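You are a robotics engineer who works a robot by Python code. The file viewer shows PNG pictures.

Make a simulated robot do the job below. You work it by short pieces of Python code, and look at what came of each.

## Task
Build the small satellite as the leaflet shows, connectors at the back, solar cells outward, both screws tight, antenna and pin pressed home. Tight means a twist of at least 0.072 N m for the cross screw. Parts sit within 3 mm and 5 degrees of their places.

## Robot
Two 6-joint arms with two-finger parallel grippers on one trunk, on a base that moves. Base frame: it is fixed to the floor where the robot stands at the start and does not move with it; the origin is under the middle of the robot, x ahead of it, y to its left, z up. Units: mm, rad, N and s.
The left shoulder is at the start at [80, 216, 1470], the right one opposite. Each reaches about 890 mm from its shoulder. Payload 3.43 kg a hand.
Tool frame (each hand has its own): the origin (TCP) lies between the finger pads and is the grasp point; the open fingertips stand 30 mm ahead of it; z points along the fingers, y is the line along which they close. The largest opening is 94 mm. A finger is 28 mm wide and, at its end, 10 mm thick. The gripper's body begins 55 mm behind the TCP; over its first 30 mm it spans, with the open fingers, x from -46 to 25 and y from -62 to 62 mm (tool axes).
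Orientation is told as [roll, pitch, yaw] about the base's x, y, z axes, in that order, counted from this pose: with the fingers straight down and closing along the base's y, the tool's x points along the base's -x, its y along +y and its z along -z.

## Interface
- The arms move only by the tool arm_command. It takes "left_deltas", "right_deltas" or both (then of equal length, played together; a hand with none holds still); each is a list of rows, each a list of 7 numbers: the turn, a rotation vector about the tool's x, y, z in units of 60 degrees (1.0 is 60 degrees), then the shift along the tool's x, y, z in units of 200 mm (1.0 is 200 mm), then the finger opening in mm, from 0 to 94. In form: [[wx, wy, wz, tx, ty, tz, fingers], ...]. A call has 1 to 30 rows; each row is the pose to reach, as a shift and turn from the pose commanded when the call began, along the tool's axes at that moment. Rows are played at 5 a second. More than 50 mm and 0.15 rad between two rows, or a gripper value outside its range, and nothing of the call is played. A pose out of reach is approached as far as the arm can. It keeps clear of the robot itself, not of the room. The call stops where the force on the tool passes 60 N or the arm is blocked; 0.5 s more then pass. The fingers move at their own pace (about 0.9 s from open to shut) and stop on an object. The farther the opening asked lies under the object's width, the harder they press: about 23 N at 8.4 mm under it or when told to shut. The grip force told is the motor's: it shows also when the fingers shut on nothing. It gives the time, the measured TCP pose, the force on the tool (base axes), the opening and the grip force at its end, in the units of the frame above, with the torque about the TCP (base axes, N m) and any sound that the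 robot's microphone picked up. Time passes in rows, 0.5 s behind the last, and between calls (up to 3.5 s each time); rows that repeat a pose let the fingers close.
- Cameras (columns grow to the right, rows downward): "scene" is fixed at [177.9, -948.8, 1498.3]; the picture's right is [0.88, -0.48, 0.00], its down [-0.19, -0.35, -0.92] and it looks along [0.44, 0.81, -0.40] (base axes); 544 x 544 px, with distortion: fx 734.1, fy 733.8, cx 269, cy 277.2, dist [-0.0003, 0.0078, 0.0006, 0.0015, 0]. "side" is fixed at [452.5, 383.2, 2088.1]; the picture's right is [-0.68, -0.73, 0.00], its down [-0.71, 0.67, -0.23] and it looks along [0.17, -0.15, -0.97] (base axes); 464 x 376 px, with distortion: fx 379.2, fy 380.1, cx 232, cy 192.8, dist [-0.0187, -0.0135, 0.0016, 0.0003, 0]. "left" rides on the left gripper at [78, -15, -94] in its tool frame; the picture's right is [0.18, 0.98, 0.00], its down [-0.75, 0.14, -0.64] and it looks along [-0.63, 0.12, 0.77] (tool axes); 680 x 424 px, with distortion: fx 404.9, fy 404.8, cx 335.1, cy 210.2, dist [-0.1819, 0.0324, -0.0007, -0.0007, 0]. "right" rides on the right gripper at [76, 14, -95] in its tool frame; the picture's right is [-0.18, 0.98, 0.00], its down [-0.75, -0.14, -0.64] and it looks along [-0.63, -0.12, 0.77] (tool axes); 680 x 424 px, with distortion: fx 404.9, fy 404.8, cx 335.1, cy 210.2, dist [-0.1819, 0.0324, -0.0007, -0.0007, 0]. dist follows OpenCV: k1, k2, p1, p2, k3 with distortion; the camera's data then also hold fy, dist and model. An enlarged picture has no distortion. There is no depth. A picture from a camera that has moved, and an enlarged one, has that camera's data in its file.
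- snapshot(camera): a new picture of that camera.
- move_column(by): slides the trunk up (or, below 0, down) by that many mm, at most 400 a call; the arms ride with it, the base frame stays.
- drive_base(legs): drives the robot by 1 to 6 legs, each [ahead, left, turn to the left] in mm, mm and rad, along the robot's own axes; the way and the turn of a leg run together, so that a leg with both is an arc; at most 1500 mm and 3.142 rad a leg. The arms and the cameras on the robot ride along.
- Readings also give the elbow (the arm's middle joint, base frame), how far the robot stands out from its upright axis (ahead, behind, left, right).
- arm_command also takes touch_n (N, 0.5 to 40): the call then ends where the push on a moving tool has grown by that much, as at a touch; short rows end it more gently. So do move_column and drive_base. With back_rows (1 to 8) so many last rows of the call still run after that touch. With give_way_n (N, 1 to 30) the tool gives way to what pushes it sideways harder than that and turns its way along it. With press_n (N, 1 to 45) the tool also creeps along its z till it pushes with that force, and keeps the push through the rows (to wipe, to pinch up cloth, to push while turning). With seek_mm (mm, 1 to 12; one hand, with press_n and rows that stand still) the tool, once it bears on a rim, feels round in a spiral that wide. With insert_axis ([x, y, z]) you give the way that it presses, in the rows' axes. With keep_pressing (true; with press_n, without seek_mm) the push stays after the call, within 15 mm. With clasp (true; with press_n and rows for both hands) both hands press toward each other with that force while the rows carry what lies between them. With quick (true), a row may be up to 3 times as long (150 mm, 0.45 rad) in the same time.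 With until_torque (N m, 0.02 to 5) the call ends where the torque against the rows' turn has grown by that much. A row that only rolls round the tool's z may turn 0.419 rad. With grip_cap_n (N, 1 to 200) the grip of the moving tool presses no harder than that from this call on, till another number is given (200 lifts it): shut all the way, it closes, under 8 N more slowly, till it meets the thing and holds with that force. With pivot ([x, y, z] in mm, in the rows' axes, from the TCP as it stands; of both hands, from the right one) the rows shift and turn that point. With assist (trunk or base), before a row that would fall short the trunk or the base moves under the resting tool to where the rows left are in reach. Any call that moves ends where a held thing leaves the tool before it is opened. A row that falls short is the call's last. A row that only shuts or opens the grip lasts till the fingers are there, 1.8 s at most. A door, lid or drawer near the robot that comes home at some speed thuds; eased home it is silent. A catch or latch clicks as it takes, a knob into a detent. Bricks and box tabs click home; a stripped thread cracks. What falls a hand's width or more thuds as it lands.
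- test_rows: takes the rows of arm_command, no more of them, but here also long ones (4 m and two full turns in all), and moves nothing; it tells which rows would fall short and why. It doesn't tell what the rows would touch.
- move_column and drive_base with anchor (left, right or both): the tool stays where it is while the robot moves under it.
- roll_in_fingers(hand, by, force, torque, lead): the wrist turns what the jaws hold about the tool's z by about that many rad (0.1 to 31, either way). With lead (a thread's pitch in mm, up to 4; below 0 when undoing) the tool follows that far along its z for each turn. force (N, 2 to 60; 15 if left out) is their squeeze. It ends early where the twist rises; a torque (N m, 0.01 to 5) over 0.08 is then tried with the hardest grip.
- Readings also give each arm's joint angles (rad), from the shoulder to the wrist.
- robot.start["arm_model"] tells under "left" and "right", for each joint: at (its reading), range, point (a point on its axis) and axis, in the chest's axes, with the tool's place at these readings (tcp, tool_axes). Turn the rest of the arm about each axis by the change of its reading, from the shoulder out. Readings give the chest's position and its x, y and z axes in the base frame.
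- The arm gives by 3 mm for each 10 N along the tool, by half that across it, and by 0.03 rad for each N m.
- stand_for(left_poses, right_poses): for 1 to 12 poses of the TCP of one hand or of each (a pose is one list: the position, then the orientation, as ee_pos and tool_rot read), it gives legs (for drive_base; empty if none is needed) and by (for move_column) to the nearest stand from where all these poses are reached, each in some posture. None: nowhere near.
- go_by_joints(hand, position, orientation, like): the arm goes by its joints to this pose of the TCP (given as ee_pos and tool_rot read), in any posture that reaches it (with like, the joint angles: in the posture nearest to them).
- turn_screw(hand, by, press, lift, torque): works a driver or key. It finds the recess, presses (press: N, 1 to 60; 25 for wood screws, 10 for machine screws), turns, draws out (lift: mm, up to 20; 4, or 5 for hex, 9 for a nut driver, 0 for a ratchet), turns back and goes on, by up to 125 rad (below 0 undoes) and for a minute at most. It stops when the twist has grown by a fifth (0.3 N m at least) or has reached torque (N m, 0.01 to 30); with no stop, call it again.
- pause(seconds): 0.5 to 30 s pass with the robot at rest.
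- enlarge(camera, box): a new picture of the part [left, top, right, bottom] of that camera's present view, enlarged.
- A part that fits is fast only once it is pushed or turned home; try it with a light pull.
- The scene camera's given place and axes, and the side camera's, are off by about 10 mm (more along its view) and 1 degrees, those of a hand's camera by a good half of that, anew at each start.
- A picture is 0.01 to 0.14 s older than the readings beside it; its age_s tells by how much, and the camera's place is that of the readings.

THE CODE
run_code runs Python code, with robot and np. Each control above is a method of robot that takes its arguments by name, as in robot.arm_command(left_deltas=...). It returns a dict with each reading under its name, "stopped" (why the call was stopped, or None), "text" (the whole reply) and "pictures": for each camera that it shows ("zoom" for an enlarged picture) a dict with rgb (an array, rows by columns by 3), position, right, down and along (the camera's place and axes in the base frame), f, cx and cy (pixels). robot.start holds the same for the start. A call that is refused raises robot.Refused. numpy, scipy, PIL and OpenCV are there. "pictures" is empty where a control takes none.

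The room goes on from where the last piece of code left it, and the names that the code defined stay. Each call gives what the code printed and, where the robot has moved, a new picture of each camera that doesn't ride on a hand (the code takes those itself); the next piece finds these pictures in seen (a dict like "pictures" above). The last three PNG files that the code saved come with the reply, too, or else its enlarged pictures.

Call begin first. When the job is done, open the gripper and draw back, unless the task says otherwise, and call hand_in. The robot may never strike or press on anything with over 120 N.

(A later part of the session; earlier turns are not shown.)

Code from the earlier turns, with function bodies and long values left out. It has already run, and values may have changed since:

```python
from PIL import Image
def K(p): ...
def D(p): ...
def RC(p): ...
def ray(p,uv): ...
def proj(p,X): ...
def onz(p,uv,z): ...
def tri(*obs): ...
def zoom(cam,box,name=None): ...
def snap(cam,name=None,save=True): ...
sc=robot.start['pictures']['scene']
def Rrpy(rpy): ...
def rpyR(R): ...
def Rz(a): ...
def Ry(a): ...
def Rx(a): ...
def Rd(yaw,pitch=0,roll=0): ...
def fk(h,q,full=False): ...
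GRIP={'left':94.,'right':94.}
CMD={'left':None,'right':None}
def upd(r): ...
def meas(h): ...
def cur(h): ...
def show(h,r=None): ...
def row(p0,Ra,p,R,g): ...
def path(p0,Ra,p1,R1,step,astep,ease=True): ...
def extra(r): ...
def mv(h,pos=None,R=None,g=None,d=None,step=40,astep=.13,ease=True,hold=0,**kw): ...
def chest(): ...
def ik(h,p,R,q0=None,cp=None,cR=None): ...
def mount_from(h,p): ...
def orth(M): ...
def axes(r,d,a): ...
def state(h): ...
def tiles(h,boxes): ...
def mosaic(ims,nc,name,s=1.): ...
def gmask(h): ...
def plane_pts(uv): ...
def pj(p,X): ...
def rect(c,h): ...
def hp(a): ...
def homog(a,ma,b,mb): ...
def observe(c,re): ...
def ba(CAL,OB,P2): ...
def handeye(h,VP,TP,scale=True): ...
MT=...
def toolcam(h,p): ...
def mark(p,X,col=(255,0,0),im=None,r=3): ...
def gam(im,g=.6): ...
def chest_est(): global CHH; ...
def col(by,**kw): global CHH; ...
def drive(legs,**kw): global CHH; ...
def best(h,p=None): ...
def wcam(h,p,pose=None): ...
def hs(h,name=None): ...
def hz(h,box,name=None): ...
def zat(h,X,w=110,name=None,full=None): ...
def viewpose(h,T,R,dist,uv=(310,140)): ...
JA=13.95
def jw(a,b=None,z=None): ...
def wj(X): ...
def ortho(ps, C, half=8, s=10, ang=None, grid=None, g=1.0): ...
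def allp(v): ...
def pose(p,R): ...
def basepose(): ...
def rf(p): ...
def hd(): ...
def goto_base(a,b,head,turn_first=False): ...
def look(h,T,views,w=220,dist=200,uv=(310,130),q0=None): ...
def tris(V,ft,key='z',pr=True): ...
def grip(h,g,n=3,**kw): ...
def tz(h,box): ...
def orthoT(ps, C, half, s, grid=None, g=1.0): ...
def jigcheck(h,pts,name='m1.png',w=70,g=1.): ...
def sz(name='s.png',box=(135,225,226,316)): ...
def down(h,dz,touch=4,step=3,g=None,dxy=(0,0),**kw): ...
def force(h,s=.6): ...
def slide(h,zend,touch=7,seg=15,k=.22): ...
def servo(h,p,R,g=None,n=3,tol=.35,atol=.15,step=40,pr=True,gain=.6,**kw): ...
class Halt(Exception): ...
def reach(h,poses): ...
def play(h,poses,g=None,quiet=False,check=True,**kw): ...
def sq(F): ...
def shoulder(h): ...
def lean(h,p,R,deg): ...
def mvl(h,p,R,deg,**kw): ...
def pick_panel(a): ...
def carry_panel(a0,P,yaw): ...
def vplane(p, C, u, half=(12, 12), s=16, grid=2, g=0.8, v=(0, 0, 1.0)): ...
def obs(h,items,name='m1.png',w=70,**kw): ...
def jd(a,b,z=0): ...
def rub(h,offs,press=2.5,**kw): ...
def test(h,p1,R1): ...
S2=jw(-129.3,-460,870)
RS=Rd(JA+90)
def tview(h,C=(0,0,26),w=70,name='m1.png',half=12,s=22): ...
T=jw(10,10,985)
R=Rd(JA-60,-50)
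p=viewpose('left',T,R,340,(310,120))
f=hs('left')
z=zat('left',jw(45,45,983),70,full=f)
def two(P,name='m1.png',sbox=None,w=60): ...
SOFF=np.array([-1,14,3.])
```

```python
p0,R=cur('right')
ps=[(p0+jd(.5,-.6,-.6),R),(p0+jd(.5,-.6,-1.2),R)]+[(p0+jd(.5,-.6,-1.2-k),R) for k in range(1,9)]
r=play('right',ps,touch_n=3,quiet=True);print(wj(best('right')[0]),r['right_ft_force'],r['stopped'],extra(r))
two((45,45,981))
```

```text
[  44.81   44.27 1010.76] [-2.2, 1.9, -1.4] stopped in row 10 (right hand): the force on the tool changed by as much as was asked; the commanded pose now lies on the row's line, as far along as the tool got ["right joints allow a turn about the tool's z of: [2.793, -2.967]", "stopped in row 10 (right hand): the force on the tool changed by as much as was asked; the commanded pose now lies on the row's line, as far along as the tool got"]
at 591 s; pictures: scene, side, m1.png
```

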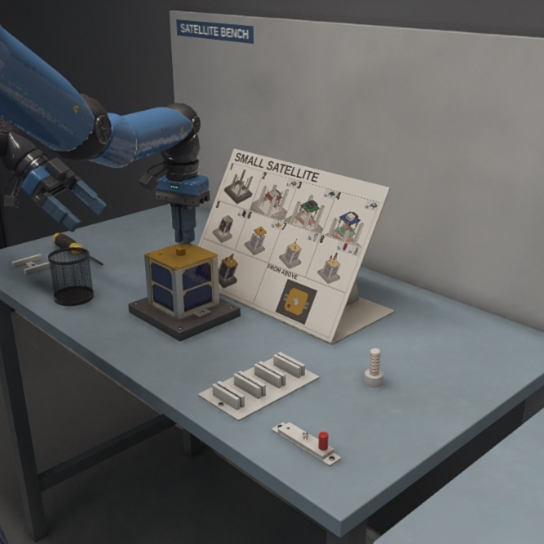

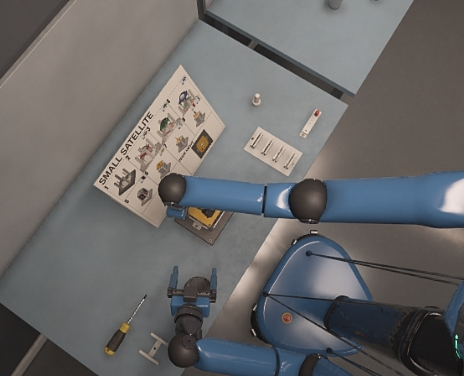

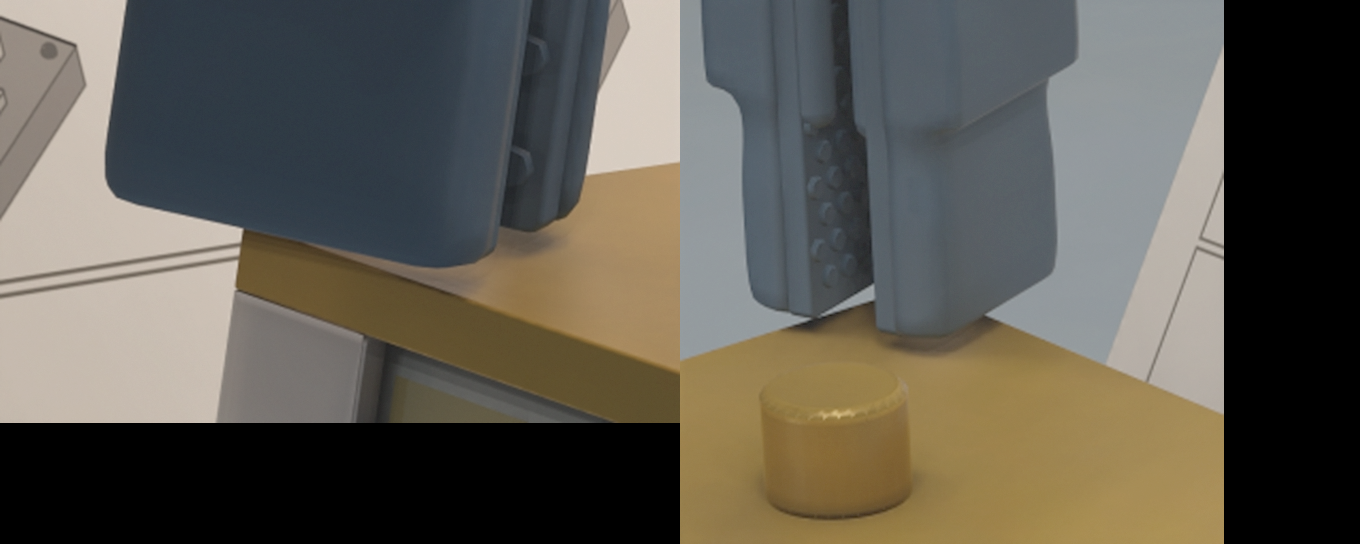

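```python
F=force('right');print(F)
r=down('right',1.5,3,.75,dxy=F[:2]*.2)
print(force('right'))
b1=tview('right',(0,0,23.6),w=110,name='m2.png')
two((45,45,981))
```

```text
[-1.62  1.11 -1.69]
down-> [  45.14   44.45 1011.15] F [-0.9, -0.1, 0.9] T [0.02, -0.01, -0.02] | stopped in row 3 (right hand): the force on the tool changed by as much as  []
[-0.17 -0.16  0.96]
at 593 s; pictures: scene, side, m2.png, m1.png
```

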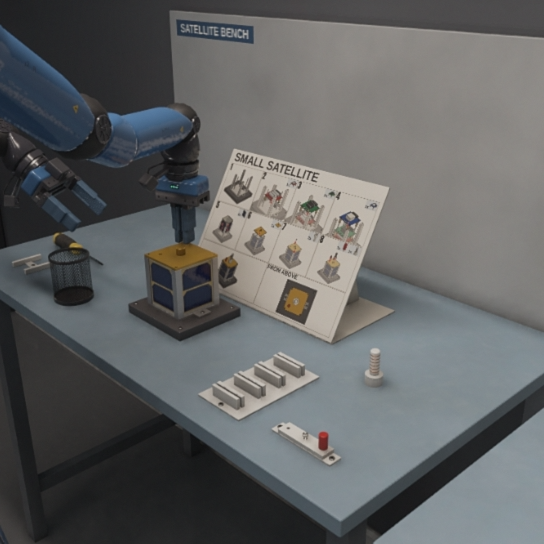

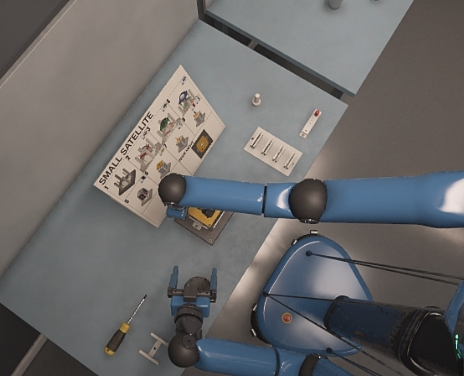

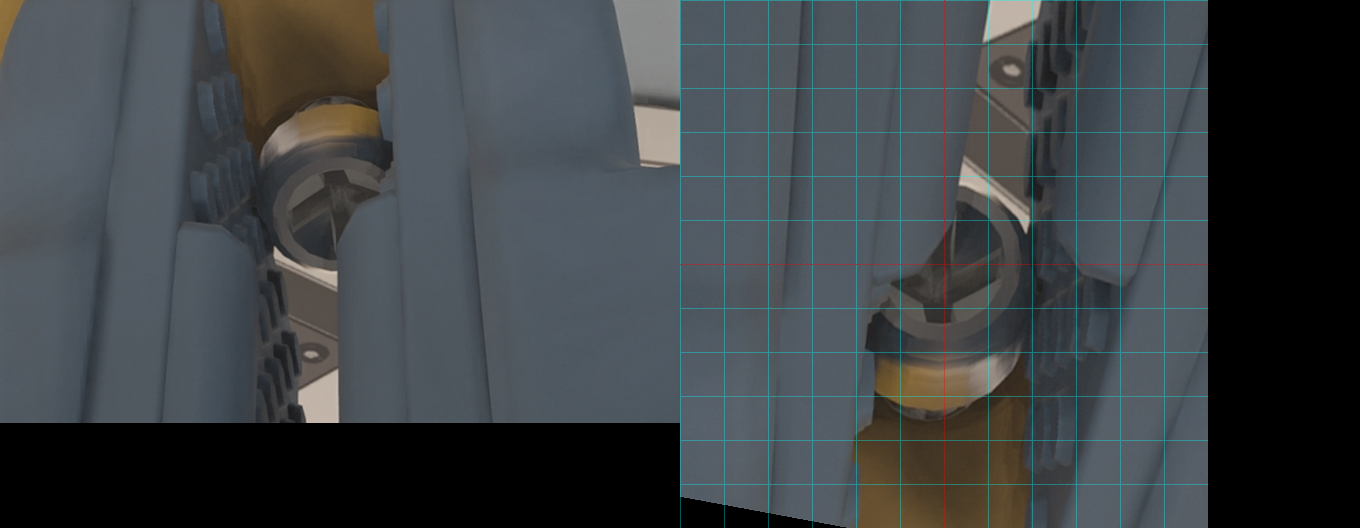

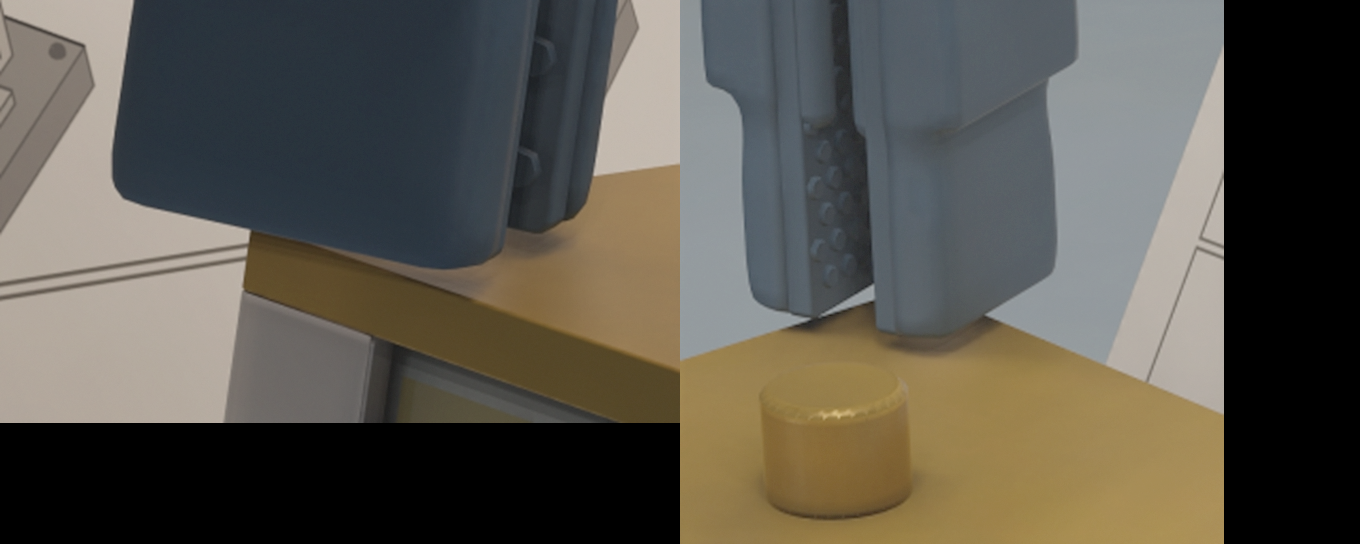

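```python
def roll(h,**kw):
    r=upd(robot.roll_in_fingers(hand=h,**kw));CMD[h]=None;GRIP[h]=r[h+'_grip_width'];show(h);print(wj(best(h)[0]),extra(r));return r
r=roll('right',by=6.3,force=12,torque=0.06,lead=0.8)
b1=tview('right',(0,0,23.6),w=110,name='m2.png')
two((45,45,981))
```

```text
right pos [699.2, 330.0, 1010.0] rpy° [ 0.11  0.   32.03] F [0.1, -0.1, 1.0] T [-0.01, 0.03, -0.02] w 16.1 g 0.1 q [-0.456, 0.846, 0.0, 0.649, 0.002, -1.496, 0.133] | stop: None
[  45.34   44.72 1010.43] ['fingers rolled: 6.301', 'strokes: 4']
at 619 s; pictures: scene, side, m2.png, m1.png
```

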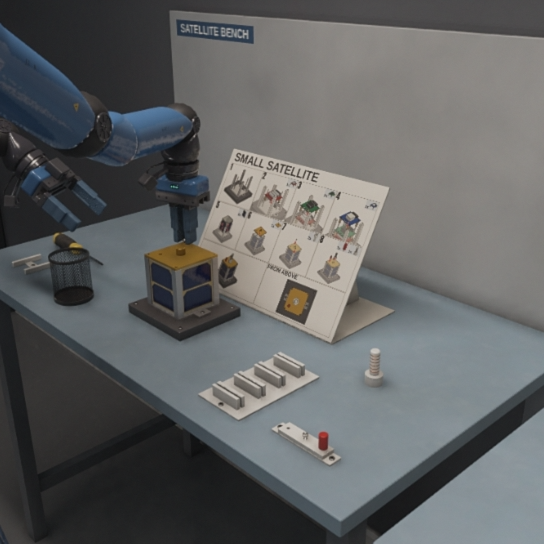

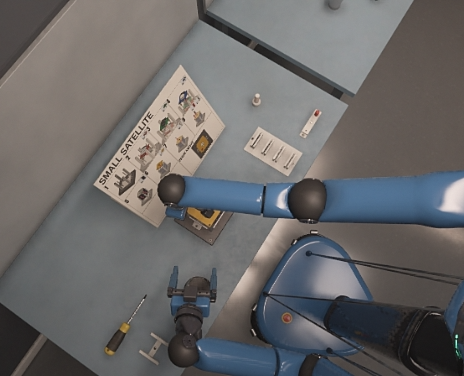

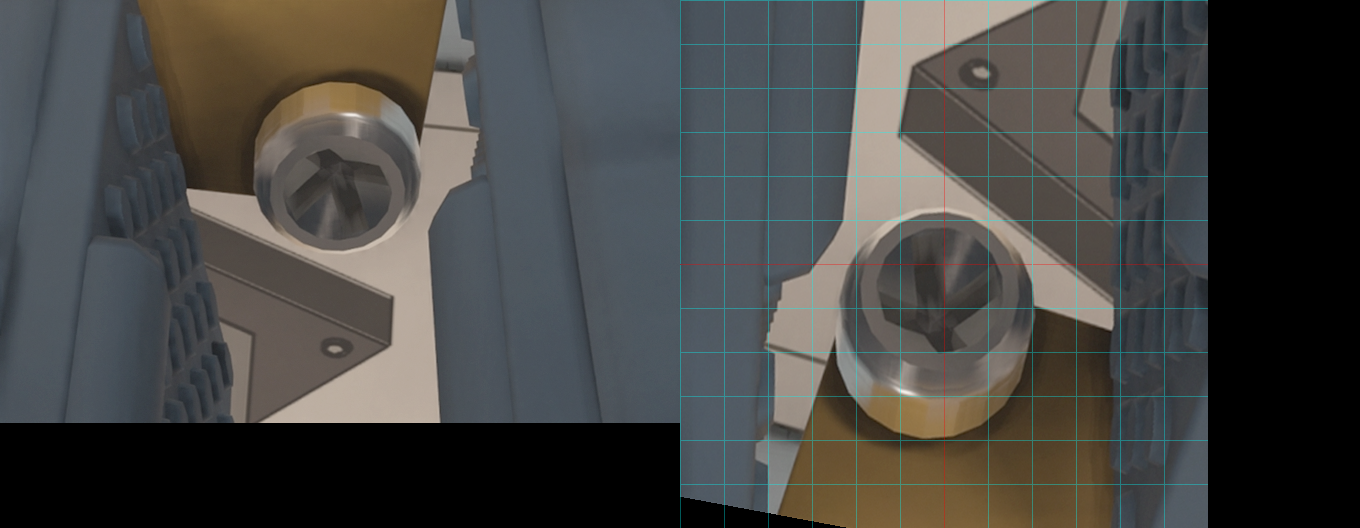

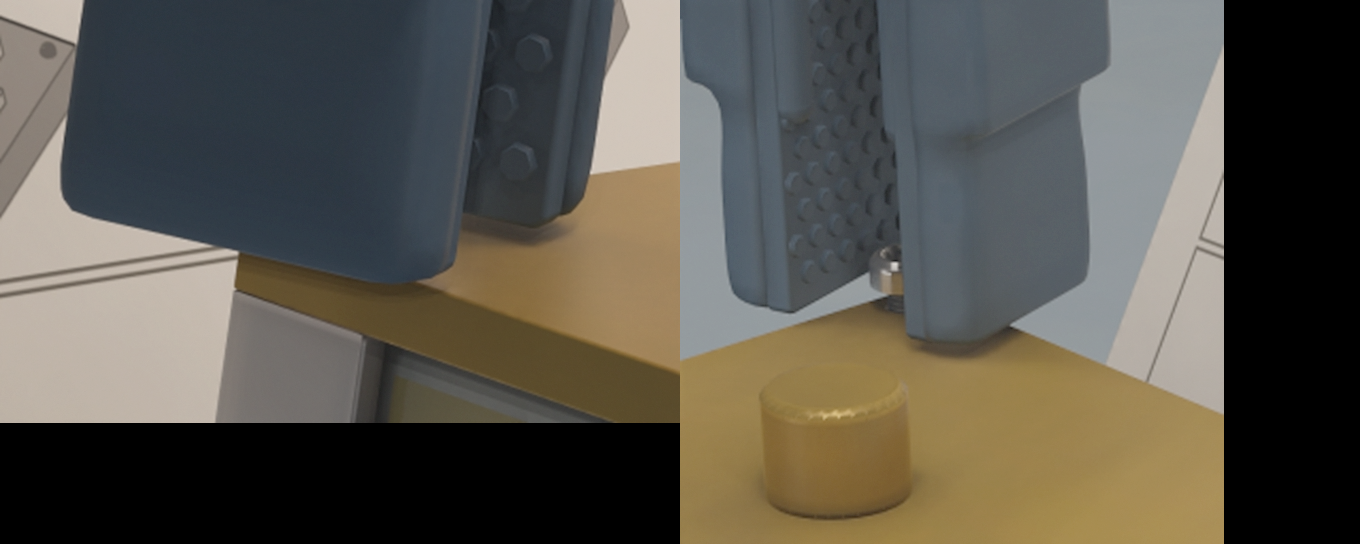

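```python
mv('right',d=(0,0,35),step=15,quiet=True)
def sview(P,name='m2.png'):
    f=hs('left');d=wj(f['position'])-np.array(P);u=np.array([-d[1],d[0],0]);u/=np.linalg.norm(u)
    im=vplane(zat('left',jw(P),50,full=f),P,u,half=(12,12),s=24,grid=1)
    if name: Image.fromarray(im).save(name)
    return im
imA=sview((45,45,982.3))
mvl('right',jw(-40,-150,1050),Rd(JA+30),8,g=20,quiet=True)
mvl('right',jw(-100,-380,980),Rd(JA+70),5,quiet=True)
mv('right',S2+[0,0,55],RS,quiet=True)
servo('right',S2+[0,0,24],RS,step=8,touch_n=4)
b0=tview('right',(0,0,23.6),w=110)
```

```text
servo 3 jig [-129.25 -460.44  894.16] err [-0.05  0.44 -0.16] rot err [ 0.17 -0.   -0.12] F [0.4, 0.7, 0.2]
at 629 s; pictures: scene, side, m2.png, m1.png
```

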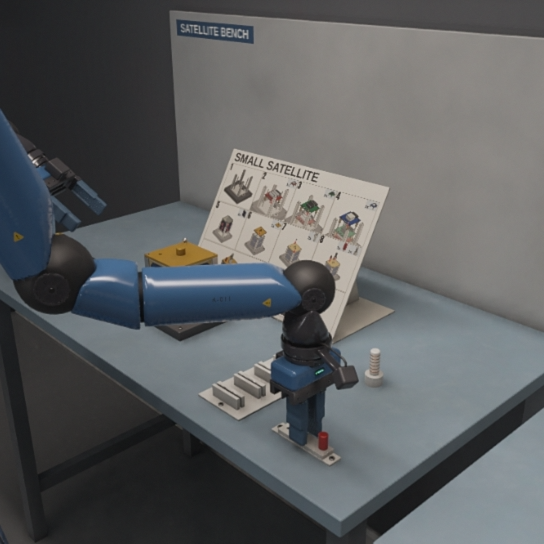

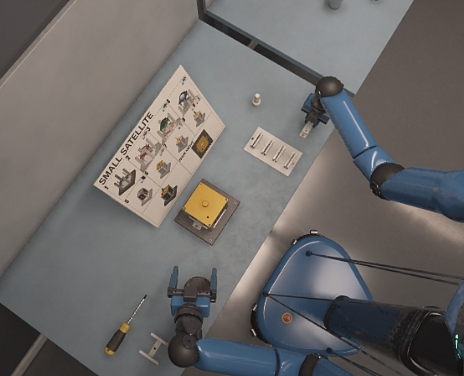

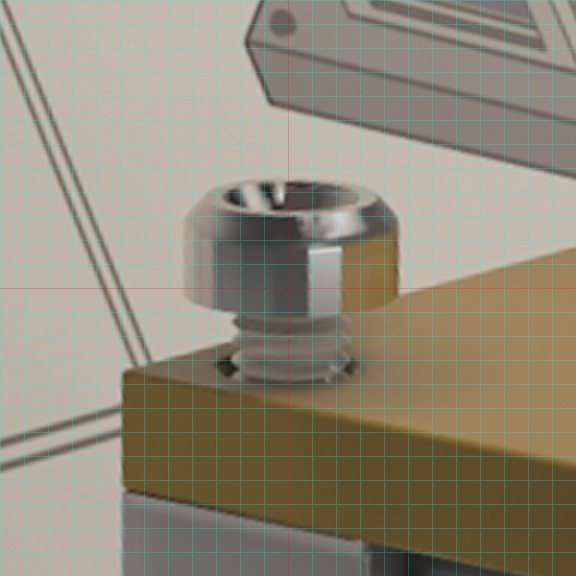

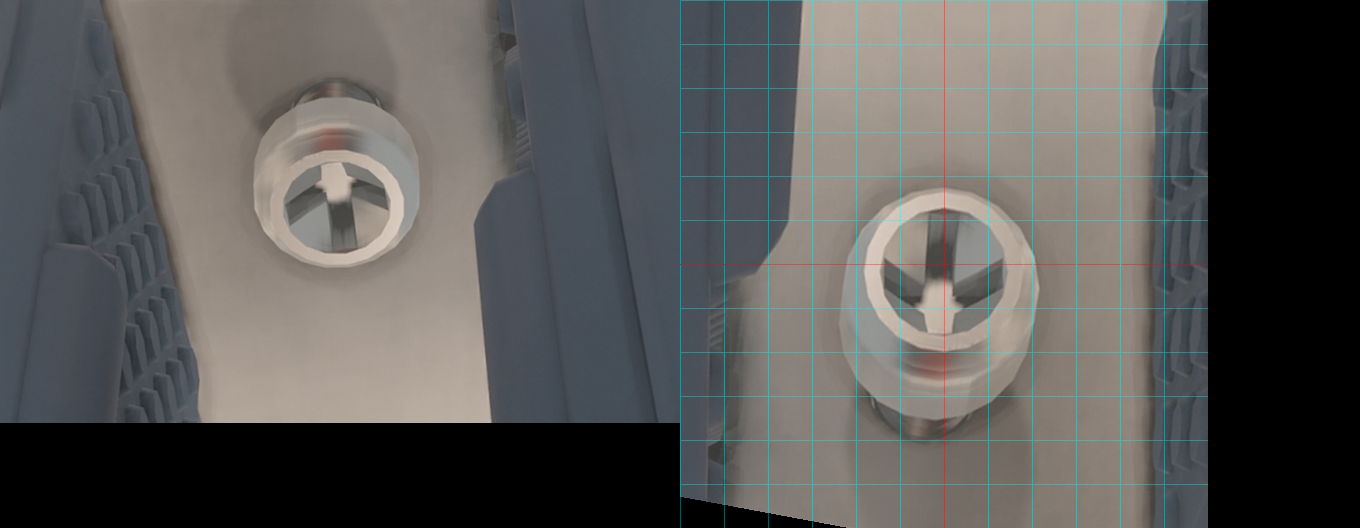

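```python
grip('right',0,n=4)
r=mv('right',d=(0,0,25),step=4,ease=False,hold=1,touch_n=8,quiet=True)
b1=tview('right',(0,0,23.6),w=110,name='m2.png')
mvl('right',jw(-100,-340,1000),Rd(JA+60),5,quiet=True)
mvl('right',jw(-50,-150,1045),Rd(JA+30),6,quiet=True)
mv('right',jw(-45,-45,1040),Rd(JA+20),quiet=True)
servo('right',jw(-45,-45.5,1021),Rd(JA+20),step=10,touch_n=3)
two((-45,-45,981))
```

```text
grip 8.2 22.6 F [-0.3, -0.1, -0.5] T [-0.02, -0.02, 0.0] None []
servo 3 jig [ -44.67  -45.97 1020.37] err [-0.33  0.47  0.63] rot err [-0.04 -0.09  0.12] F [-0.3, -0.5, 0.2]
at 641 s; pictures: scene, side, m2.png, m1.png
```

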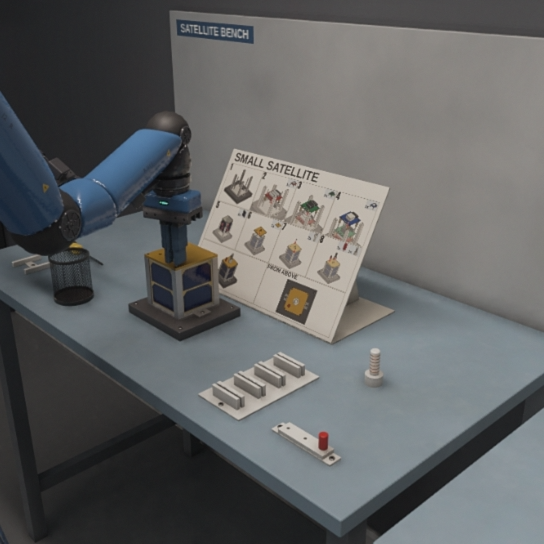

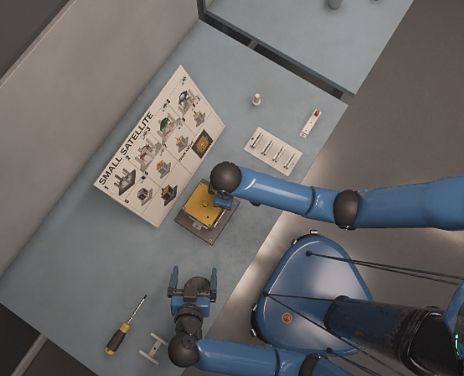

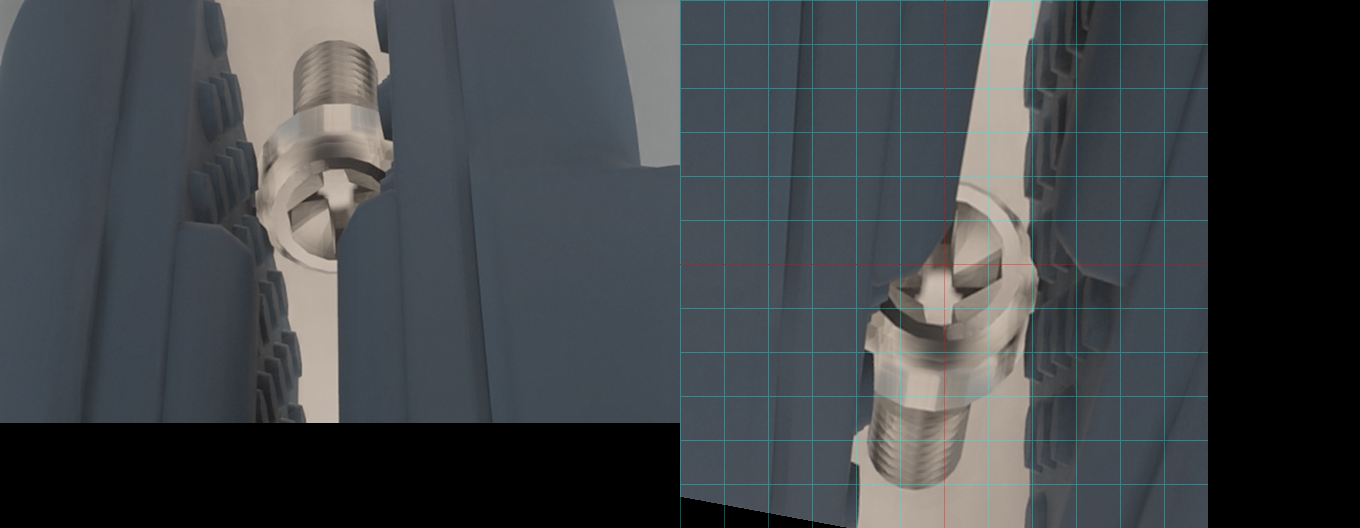

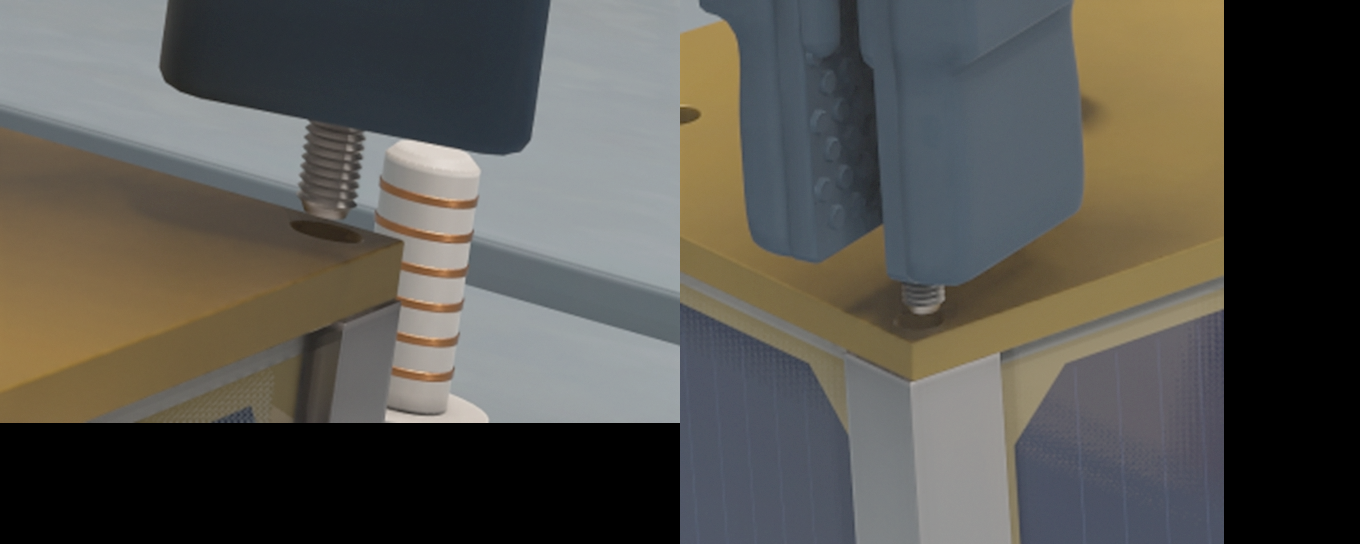

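```python
p0,R=cur('right')
ps=[(p0+jd(-.55,.25,-.6),R),(p0+jd(-.55,.25,-1.2),R)]+[(p0+jd(-.55,.25,-1.2-k),R) for k in range(1,10)]
r=play('right',ps,touch_n=3,quiet=True);print(wj(best('right')[0]),r['right_ft_force'],r['stopped'],extra(r))
print(force('right'))
two((-45,-45,981));b1=tview('right',(0,0,23.6),w=110,name='m2.png')
```

```text
[ -43.41  -44.98 1013.83] [-0.5, -0.5, 1.6] stopped in row 10 (right hand): the force on the tool changed by as much as was asked; the commanded pose now lies on the row's line, as far along as the tool got ["right joints allow a turn about the tool's z of: [2.967, -2.967]", "stopped in row 10 (right hand): the force on the tool changed by as much as was asked; the commanded pose now lies on the row's line, as far along as the tool got"]
[-0.21 -0.02  0.64]
at 644 s; pictures: scene, side, m1.png, m2.png
```

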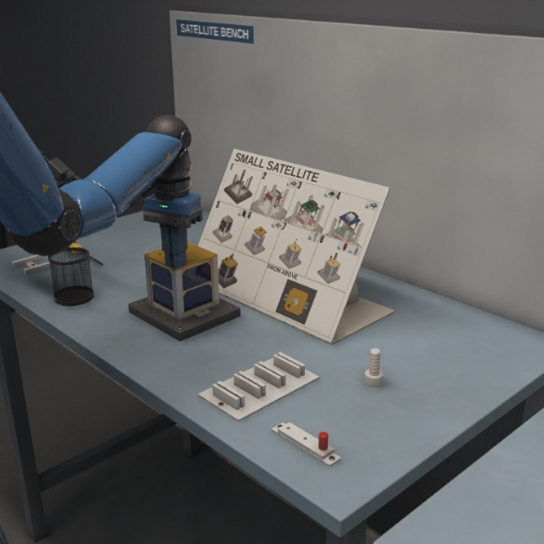

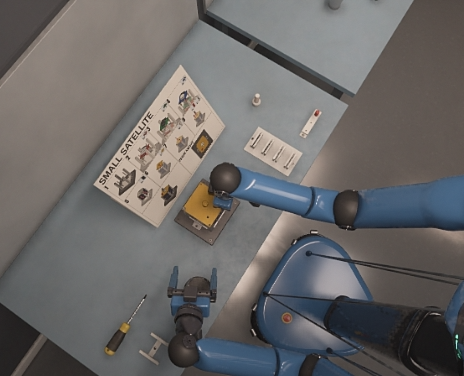

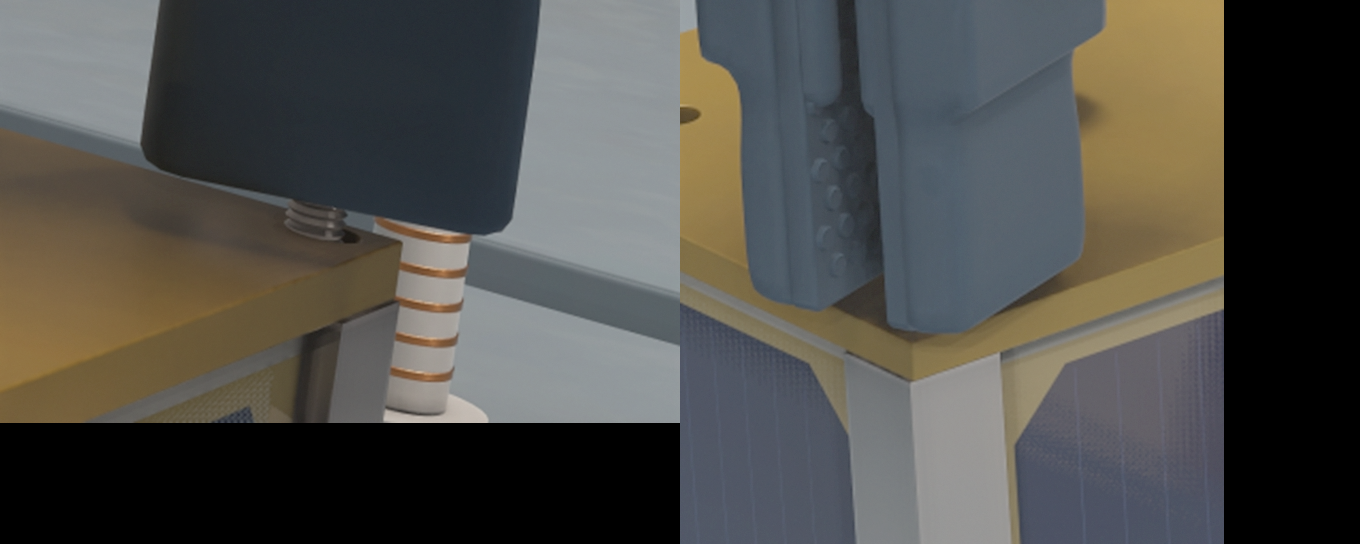

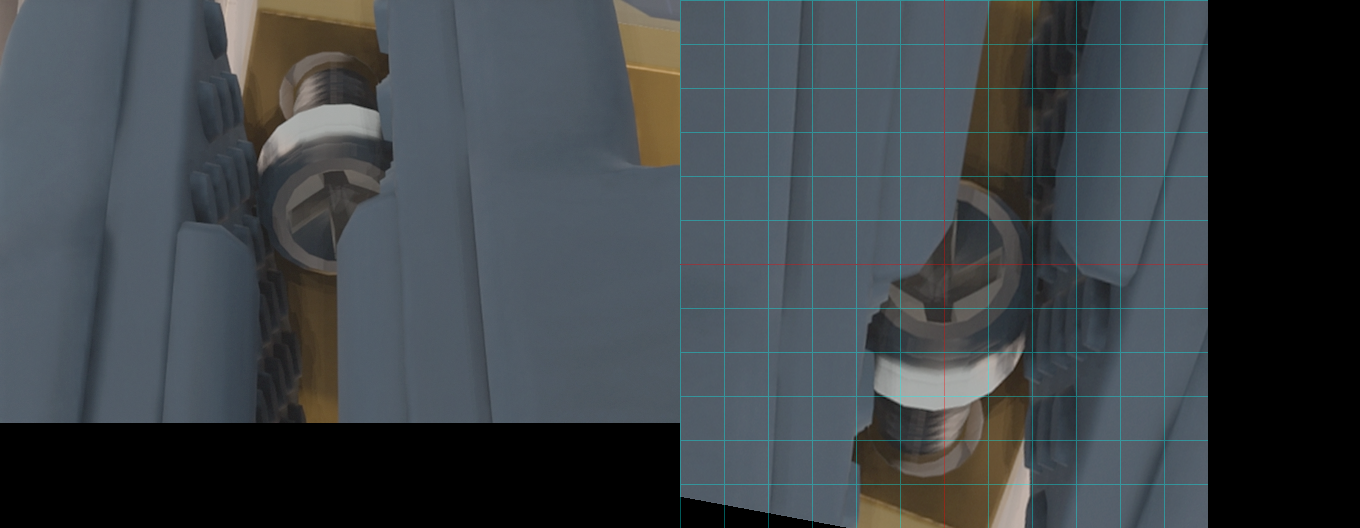

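```python
r=rub('right',[(-.2*k,-.03*k) for k in range(1,6)]+[(-1,-.15)]*3,press=2.)
print(force('right'))
two((-45,-45,981));b1=tview('right',(0,0,23.6),w=110,name='m2.png')
```

```text
rub-> [ -45.    -45.36 1011.01] F [-0.6, 0.5, 3.1] T [-0.01, -0.01, 0.01] None []
[-0.6   0.07  3.14]
at 646 s; pictures: scene, side, m1.png, m2.png
```

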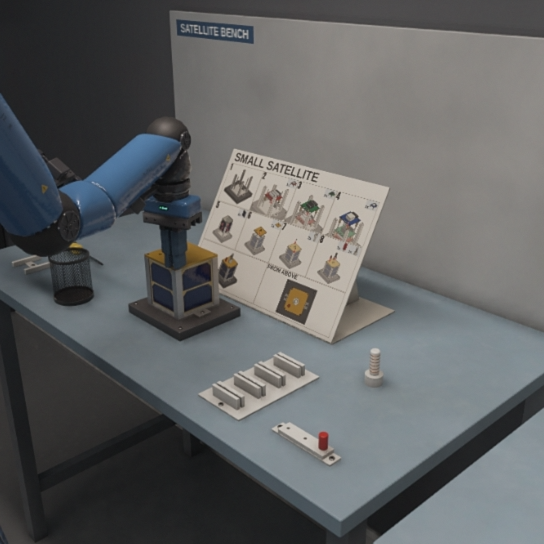

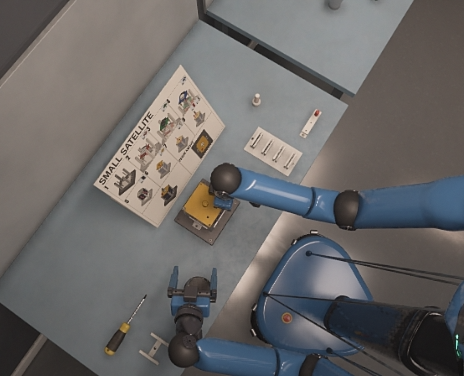

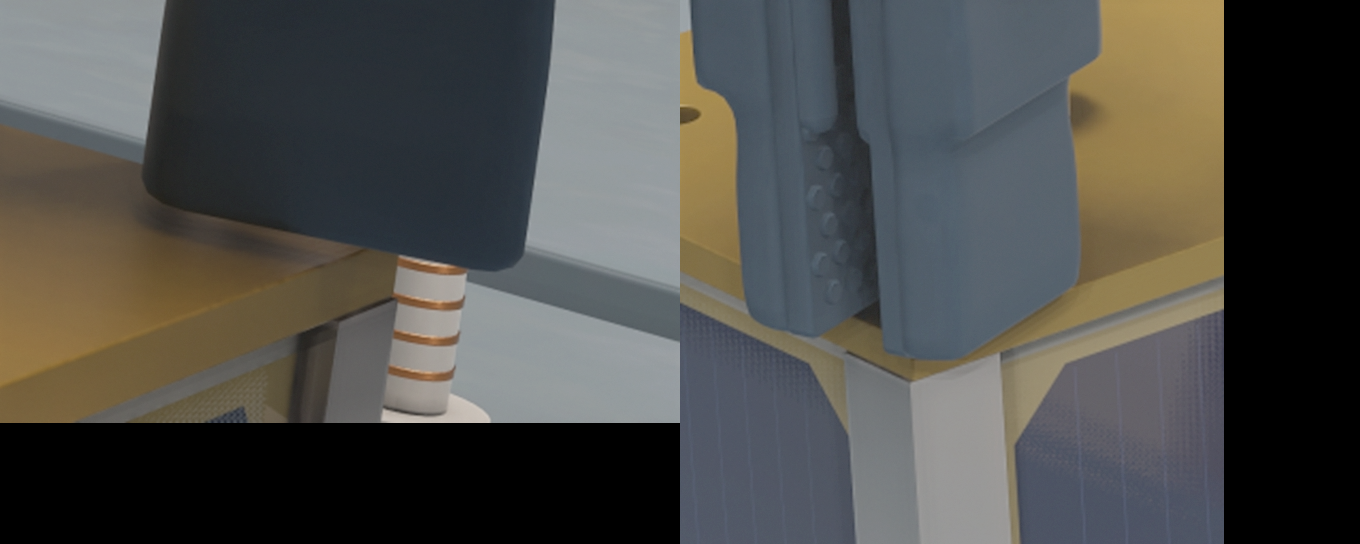

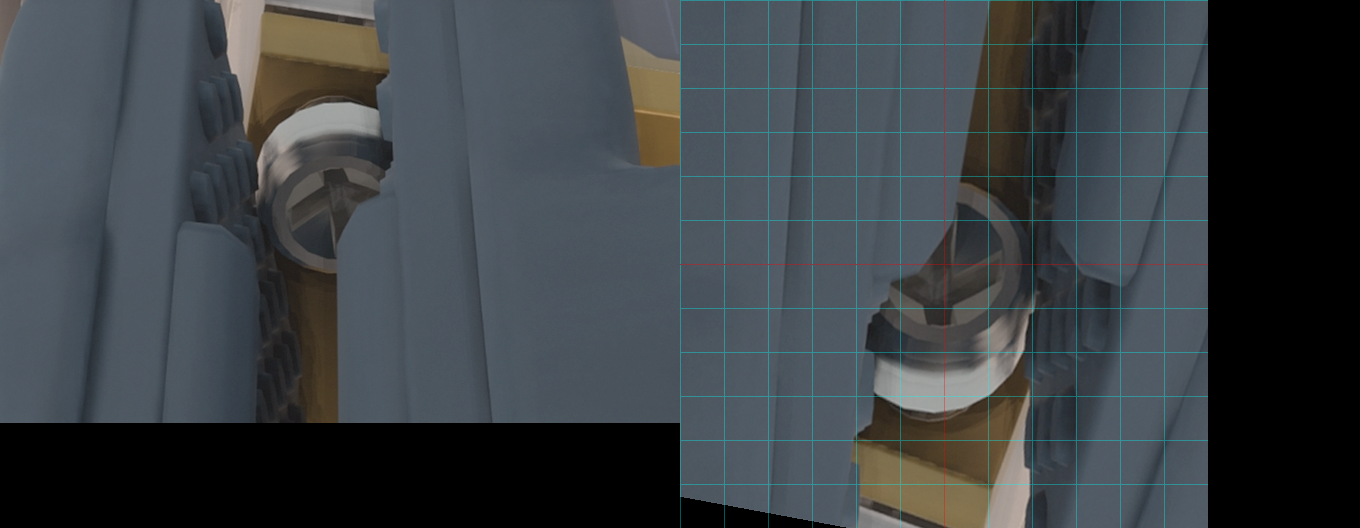

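```python
r=roll('right',by=6.3,force=12,torque=0.06,lead=0.8)
mv('right',d=(0,0,35),step=15,quiet=True)
mosaic([sview((45,45,982.3),None),sview((-45,-45,982.3),None)],2,'m1.png')
```

```text
right pos [633.6, 221.3, 1009.7] rpy° [-0.46  0.11 32.54] F [-0.5, 0.1, -0.3] T [0.0, -0.01, -0.03] w 16.3 g 0.1 q [-0.375, 0.4, 0.0, 1.428, -0.007, -1.831, 0.04] | stop: None
[ -44.71  -44.89 1009.74] ['fingers rolled: 6.301', 'strokes: 4']
at 672 s; pictures: scene, side, m1.png
```

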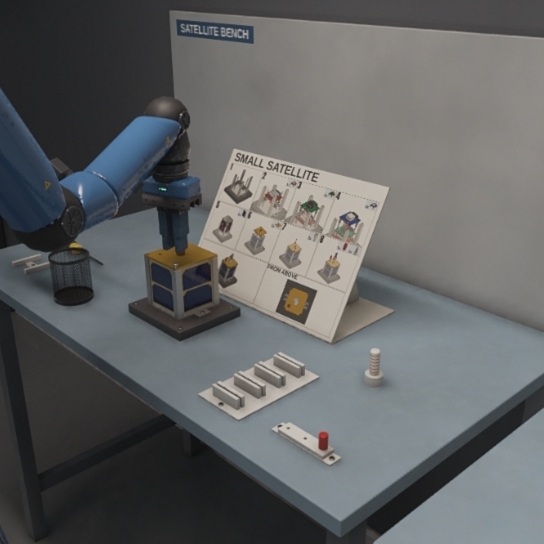

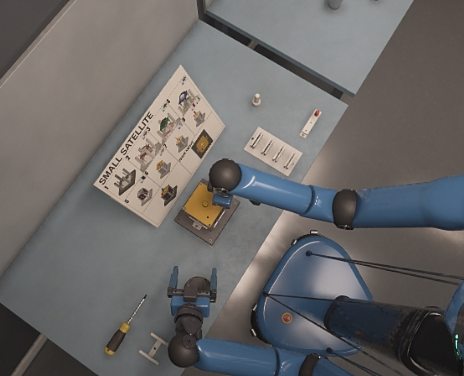

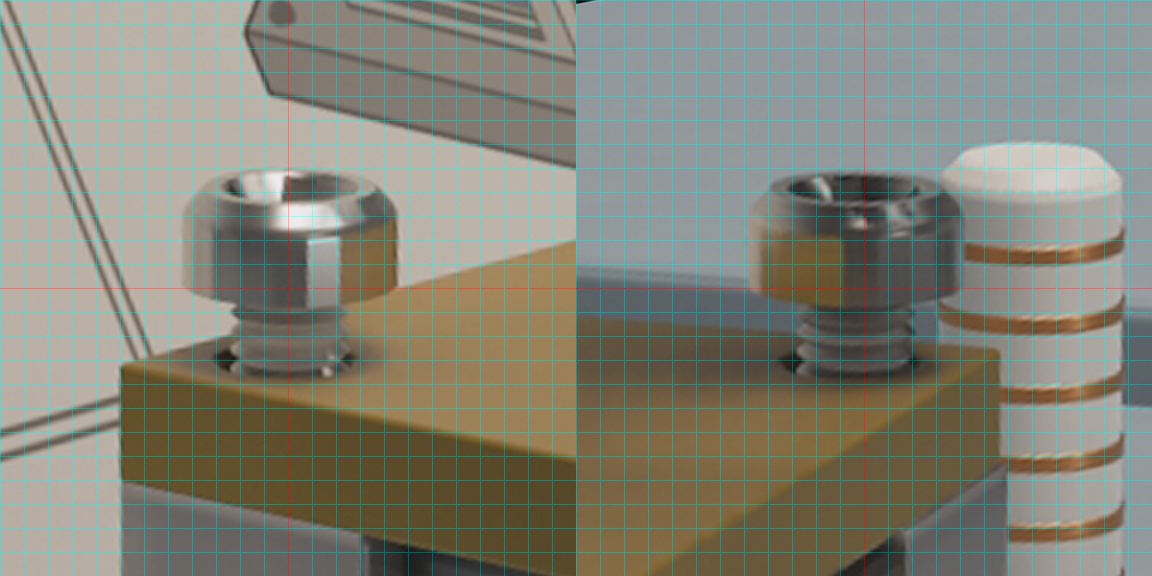

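```python
mvl('right',jw(-120,-150,1070),Rd(JA),15,g=94,quiet=True)
mv('right',rf((380,-260,-390)),Rd(hd(),-20),quiet=True)
mv('left',rf((380,330,-390)),Rd(hd()+15,-25),quiet=True)
goto_base(-520,295,0)
print(wj(best('left')[0]),wj(best('right')[0]),wj(shoulder('left')),wj(shoulder('right')))
mv('left',rf((250,450,-390)),Rd(hd()+45,-25),quiet=True)
col(-70)
print(wj(best('left')[0]),wj(best('right')[0]))
mvl('right',jw(-60,200,1060),Rd(JA+45),15,quiet=True)
DR=look('right',jw(10,430,862),[(90,-5,0,250),(30,-20,0,250),(-10,-30,0,250)],w=500,uv=(350,150))
mosaic([v['z']['rgb'] for v in DR],2,'m1.png')
```

```text
base [92.9, 430.0, 0.238] chest [93.2, 431.4, 1489.3] None []
base in jig [-518.37  289.09] -0.42373678423343364
[-136.99  615.   1097.87] [-139.42   23.77 1098.73] [-436.77  504.5  1488.98] [-439.96   72.5  1489.54]
Traceback (most recent call last):
  File "code92", line 7, in <module>
    mv('left',rf((250,450,-390)),Rd(hd()+45,-25),quiet=True)
    ~~^^^^^^^^^^^^^^^^^^^^^^^^^^^^^^^^^^^^^^^^^^^^^^^^^^^^^^
  File "code9", line 48, in mv
    return play(h,ps,g,**kw)
  File "code42", line 5, in play
    if not r['stopped'] and not any(k in kw for k in('press_n','give_way_n')) and np.linalg.norm(meas(h)[0]-poses[-1][0])>8: raise Halt('short: '+str(extra(r)))
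                                                                                                                             ^^^^^^^^^^^^^^^^^^^^^^^^^^^^^^^^^^^
Halt: short: ["left hand out of reach, approached as far as the arm can: row 3 (row 3: the arm would meet the robot's body; short by 10.0 mm and 0.035 rad)", "left joints allow a turn about the tool's z of: [2.793, -2.967]"]
at 683 s; pictures: scene, side
```

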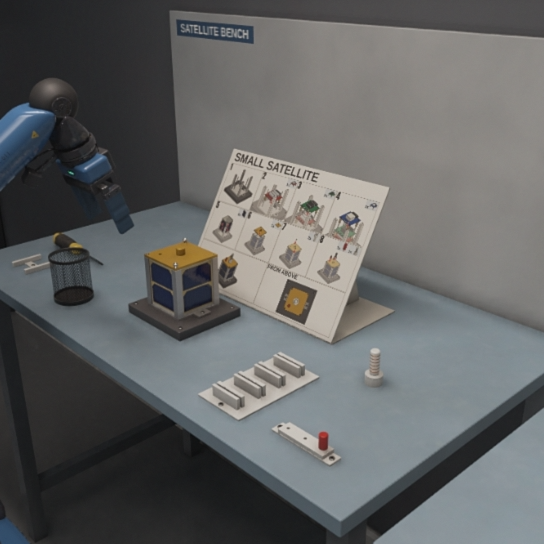

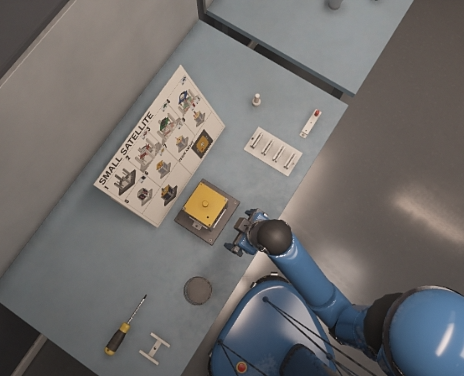

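```python
CMD['left']=None
mv('left',rf((400,480,-380)),Rd(hd()+35,-25),quiet=True)
mvl('right',jw(-40,200,1110),Rd(JA+30),20,quiet=True)
col(-70)
print(wj(best('left')[0]),wj(best('right')[0]))
DR=look('right',jw(10,430,862),[(-10,-30,0,250),(30,-20,0,250),(90,-5,0,250)],w=500,uv=(350,150))
mosaic([v['z']['rgb'] for v in DR],2,'m1.png')
```

```text
chest [93.5, 428.8, 1418.7] None []
[-112.2   764.54 1040.92] [ -38.36  198.32 1040.39]
Traceback (most recent call last):
  File "code93", line 7, in <module>
    DR=look('right',jw(10,430,862),[(-10,-30,0,250),(30,-20,0,250),(90,-5,0,250)],w=500,uv=(350,150))
  File "code23", line 8, in look
    r=mv(h,p,R,hold=2,quiet=True)
  File "code9", line 48, in mv
    return play(h,ps,g,**kw)
  File "code42", line 5, in play
    if not r['stopped'] and not any(k in kw for k in('press_n','give_way_n')) and np.linalg.norm(meas(h)[0]-poses[-1][0])>8: raise Halt('short: '+str(extra(r)))
                                                                                                                             ^^^^^^^^^^^^^^^^^^^^^^^^^^^^^^^^^^^
Halt: short: ["right hand out of reach, approached as far as the arm can: row 10 (row 10: the arm would meet the robot's body; short by 20.0 mm and 0.052 rad)", "right joints allow a turn about the tool's z of: [1.92, -4.014]"]
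at 690 s; pictures: scene, side
```

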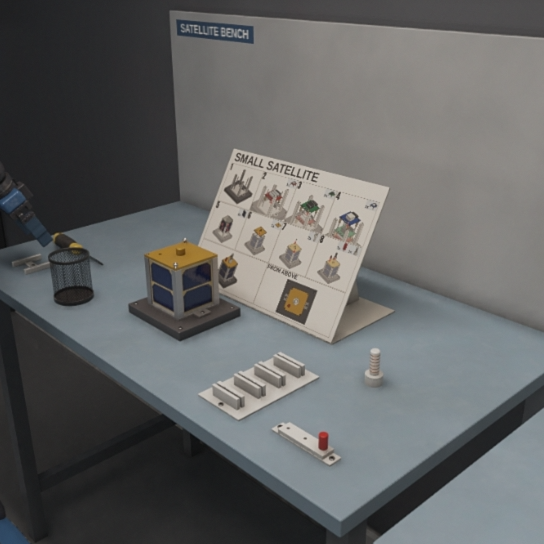

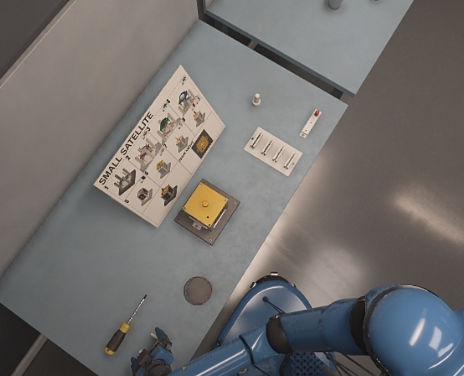

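```python
CMD['right']=None;show('right');print(wj(best('right')[0]))
_play3=play
def play(h,poses,g=None,quiet=False,check=True,**kw):
    p0,Ra=cur(h)
    if check and np.linalg.norm(poses[-1][0]-p0)+200*np.linalg.norm(poses[-1][1]-Ra)>30:
        k=int(np.ceil(len(poses)/28));ps=poses[k-1::k]+[poses[-1]]
        t=robot.test_rows(**{h+'_deltas':[row(p0,Ra,a,b,GRIP[h] if g is None else g) for a,b in ps]})['text']
        if 'fall short' in t: raise Halt('test: '+t)
    return _play3(h,poses,g,quiet,False,**kw)
print(test('right',jw(10,437,960),Rd(JA+90)))
print(test('right',jw(10,437,882),Rd(JA+90)))
print(test('right',jw(10,380,960),Rd(JA+90,-5)))
```

```text
right pos [470.1, 671.9, 945.5] rpy° [ -0.86 -29.39   8.08] F [-0.2, 0.1, 0.4] T [0.01, 0.0, 0.03] w 94.0 g 0.0 q [-0.995, 0.272, 0.0, 1.555, -0.456, -1.587, 1.03] | stop: None
[-94.59 432.13 945.51]
every row is in reach
every row is in reach
every row is in reach
at 690 s; pictures: scene, side
```

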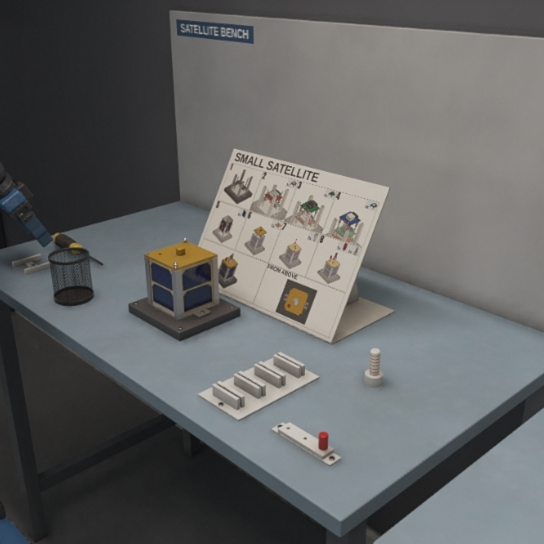

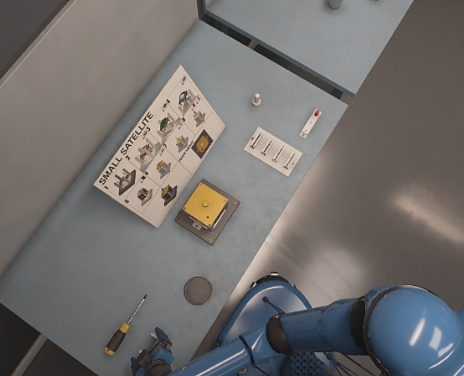

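```python
f=hs('right');DR=[dict(full=f,z=hz('right',[100,40,600,350]))]
mv('right',jw(10,385,965),Rd(JA+90,-3),quiet=True,hold=2)
f=hs('right');DR.append(dict(full=f,z=hz('right',[150,0,550,280])))
mosaic([vplane(DR[0]['z'],(11,430,866),(0,-1,0),half=(110,25),s=6,grid=5,g=.7),ortho(DR[1]['z'],jw(11,430,866),(110,25),6,grid=5,g=.7)],1,'m1.png')
mosaic([DR[0]['z']['rgb'],DR[1]['z']['rgb']],2,'m2.png')
```

```text
at 694 s; pictures: scene, side, m1.png, m2.png
```

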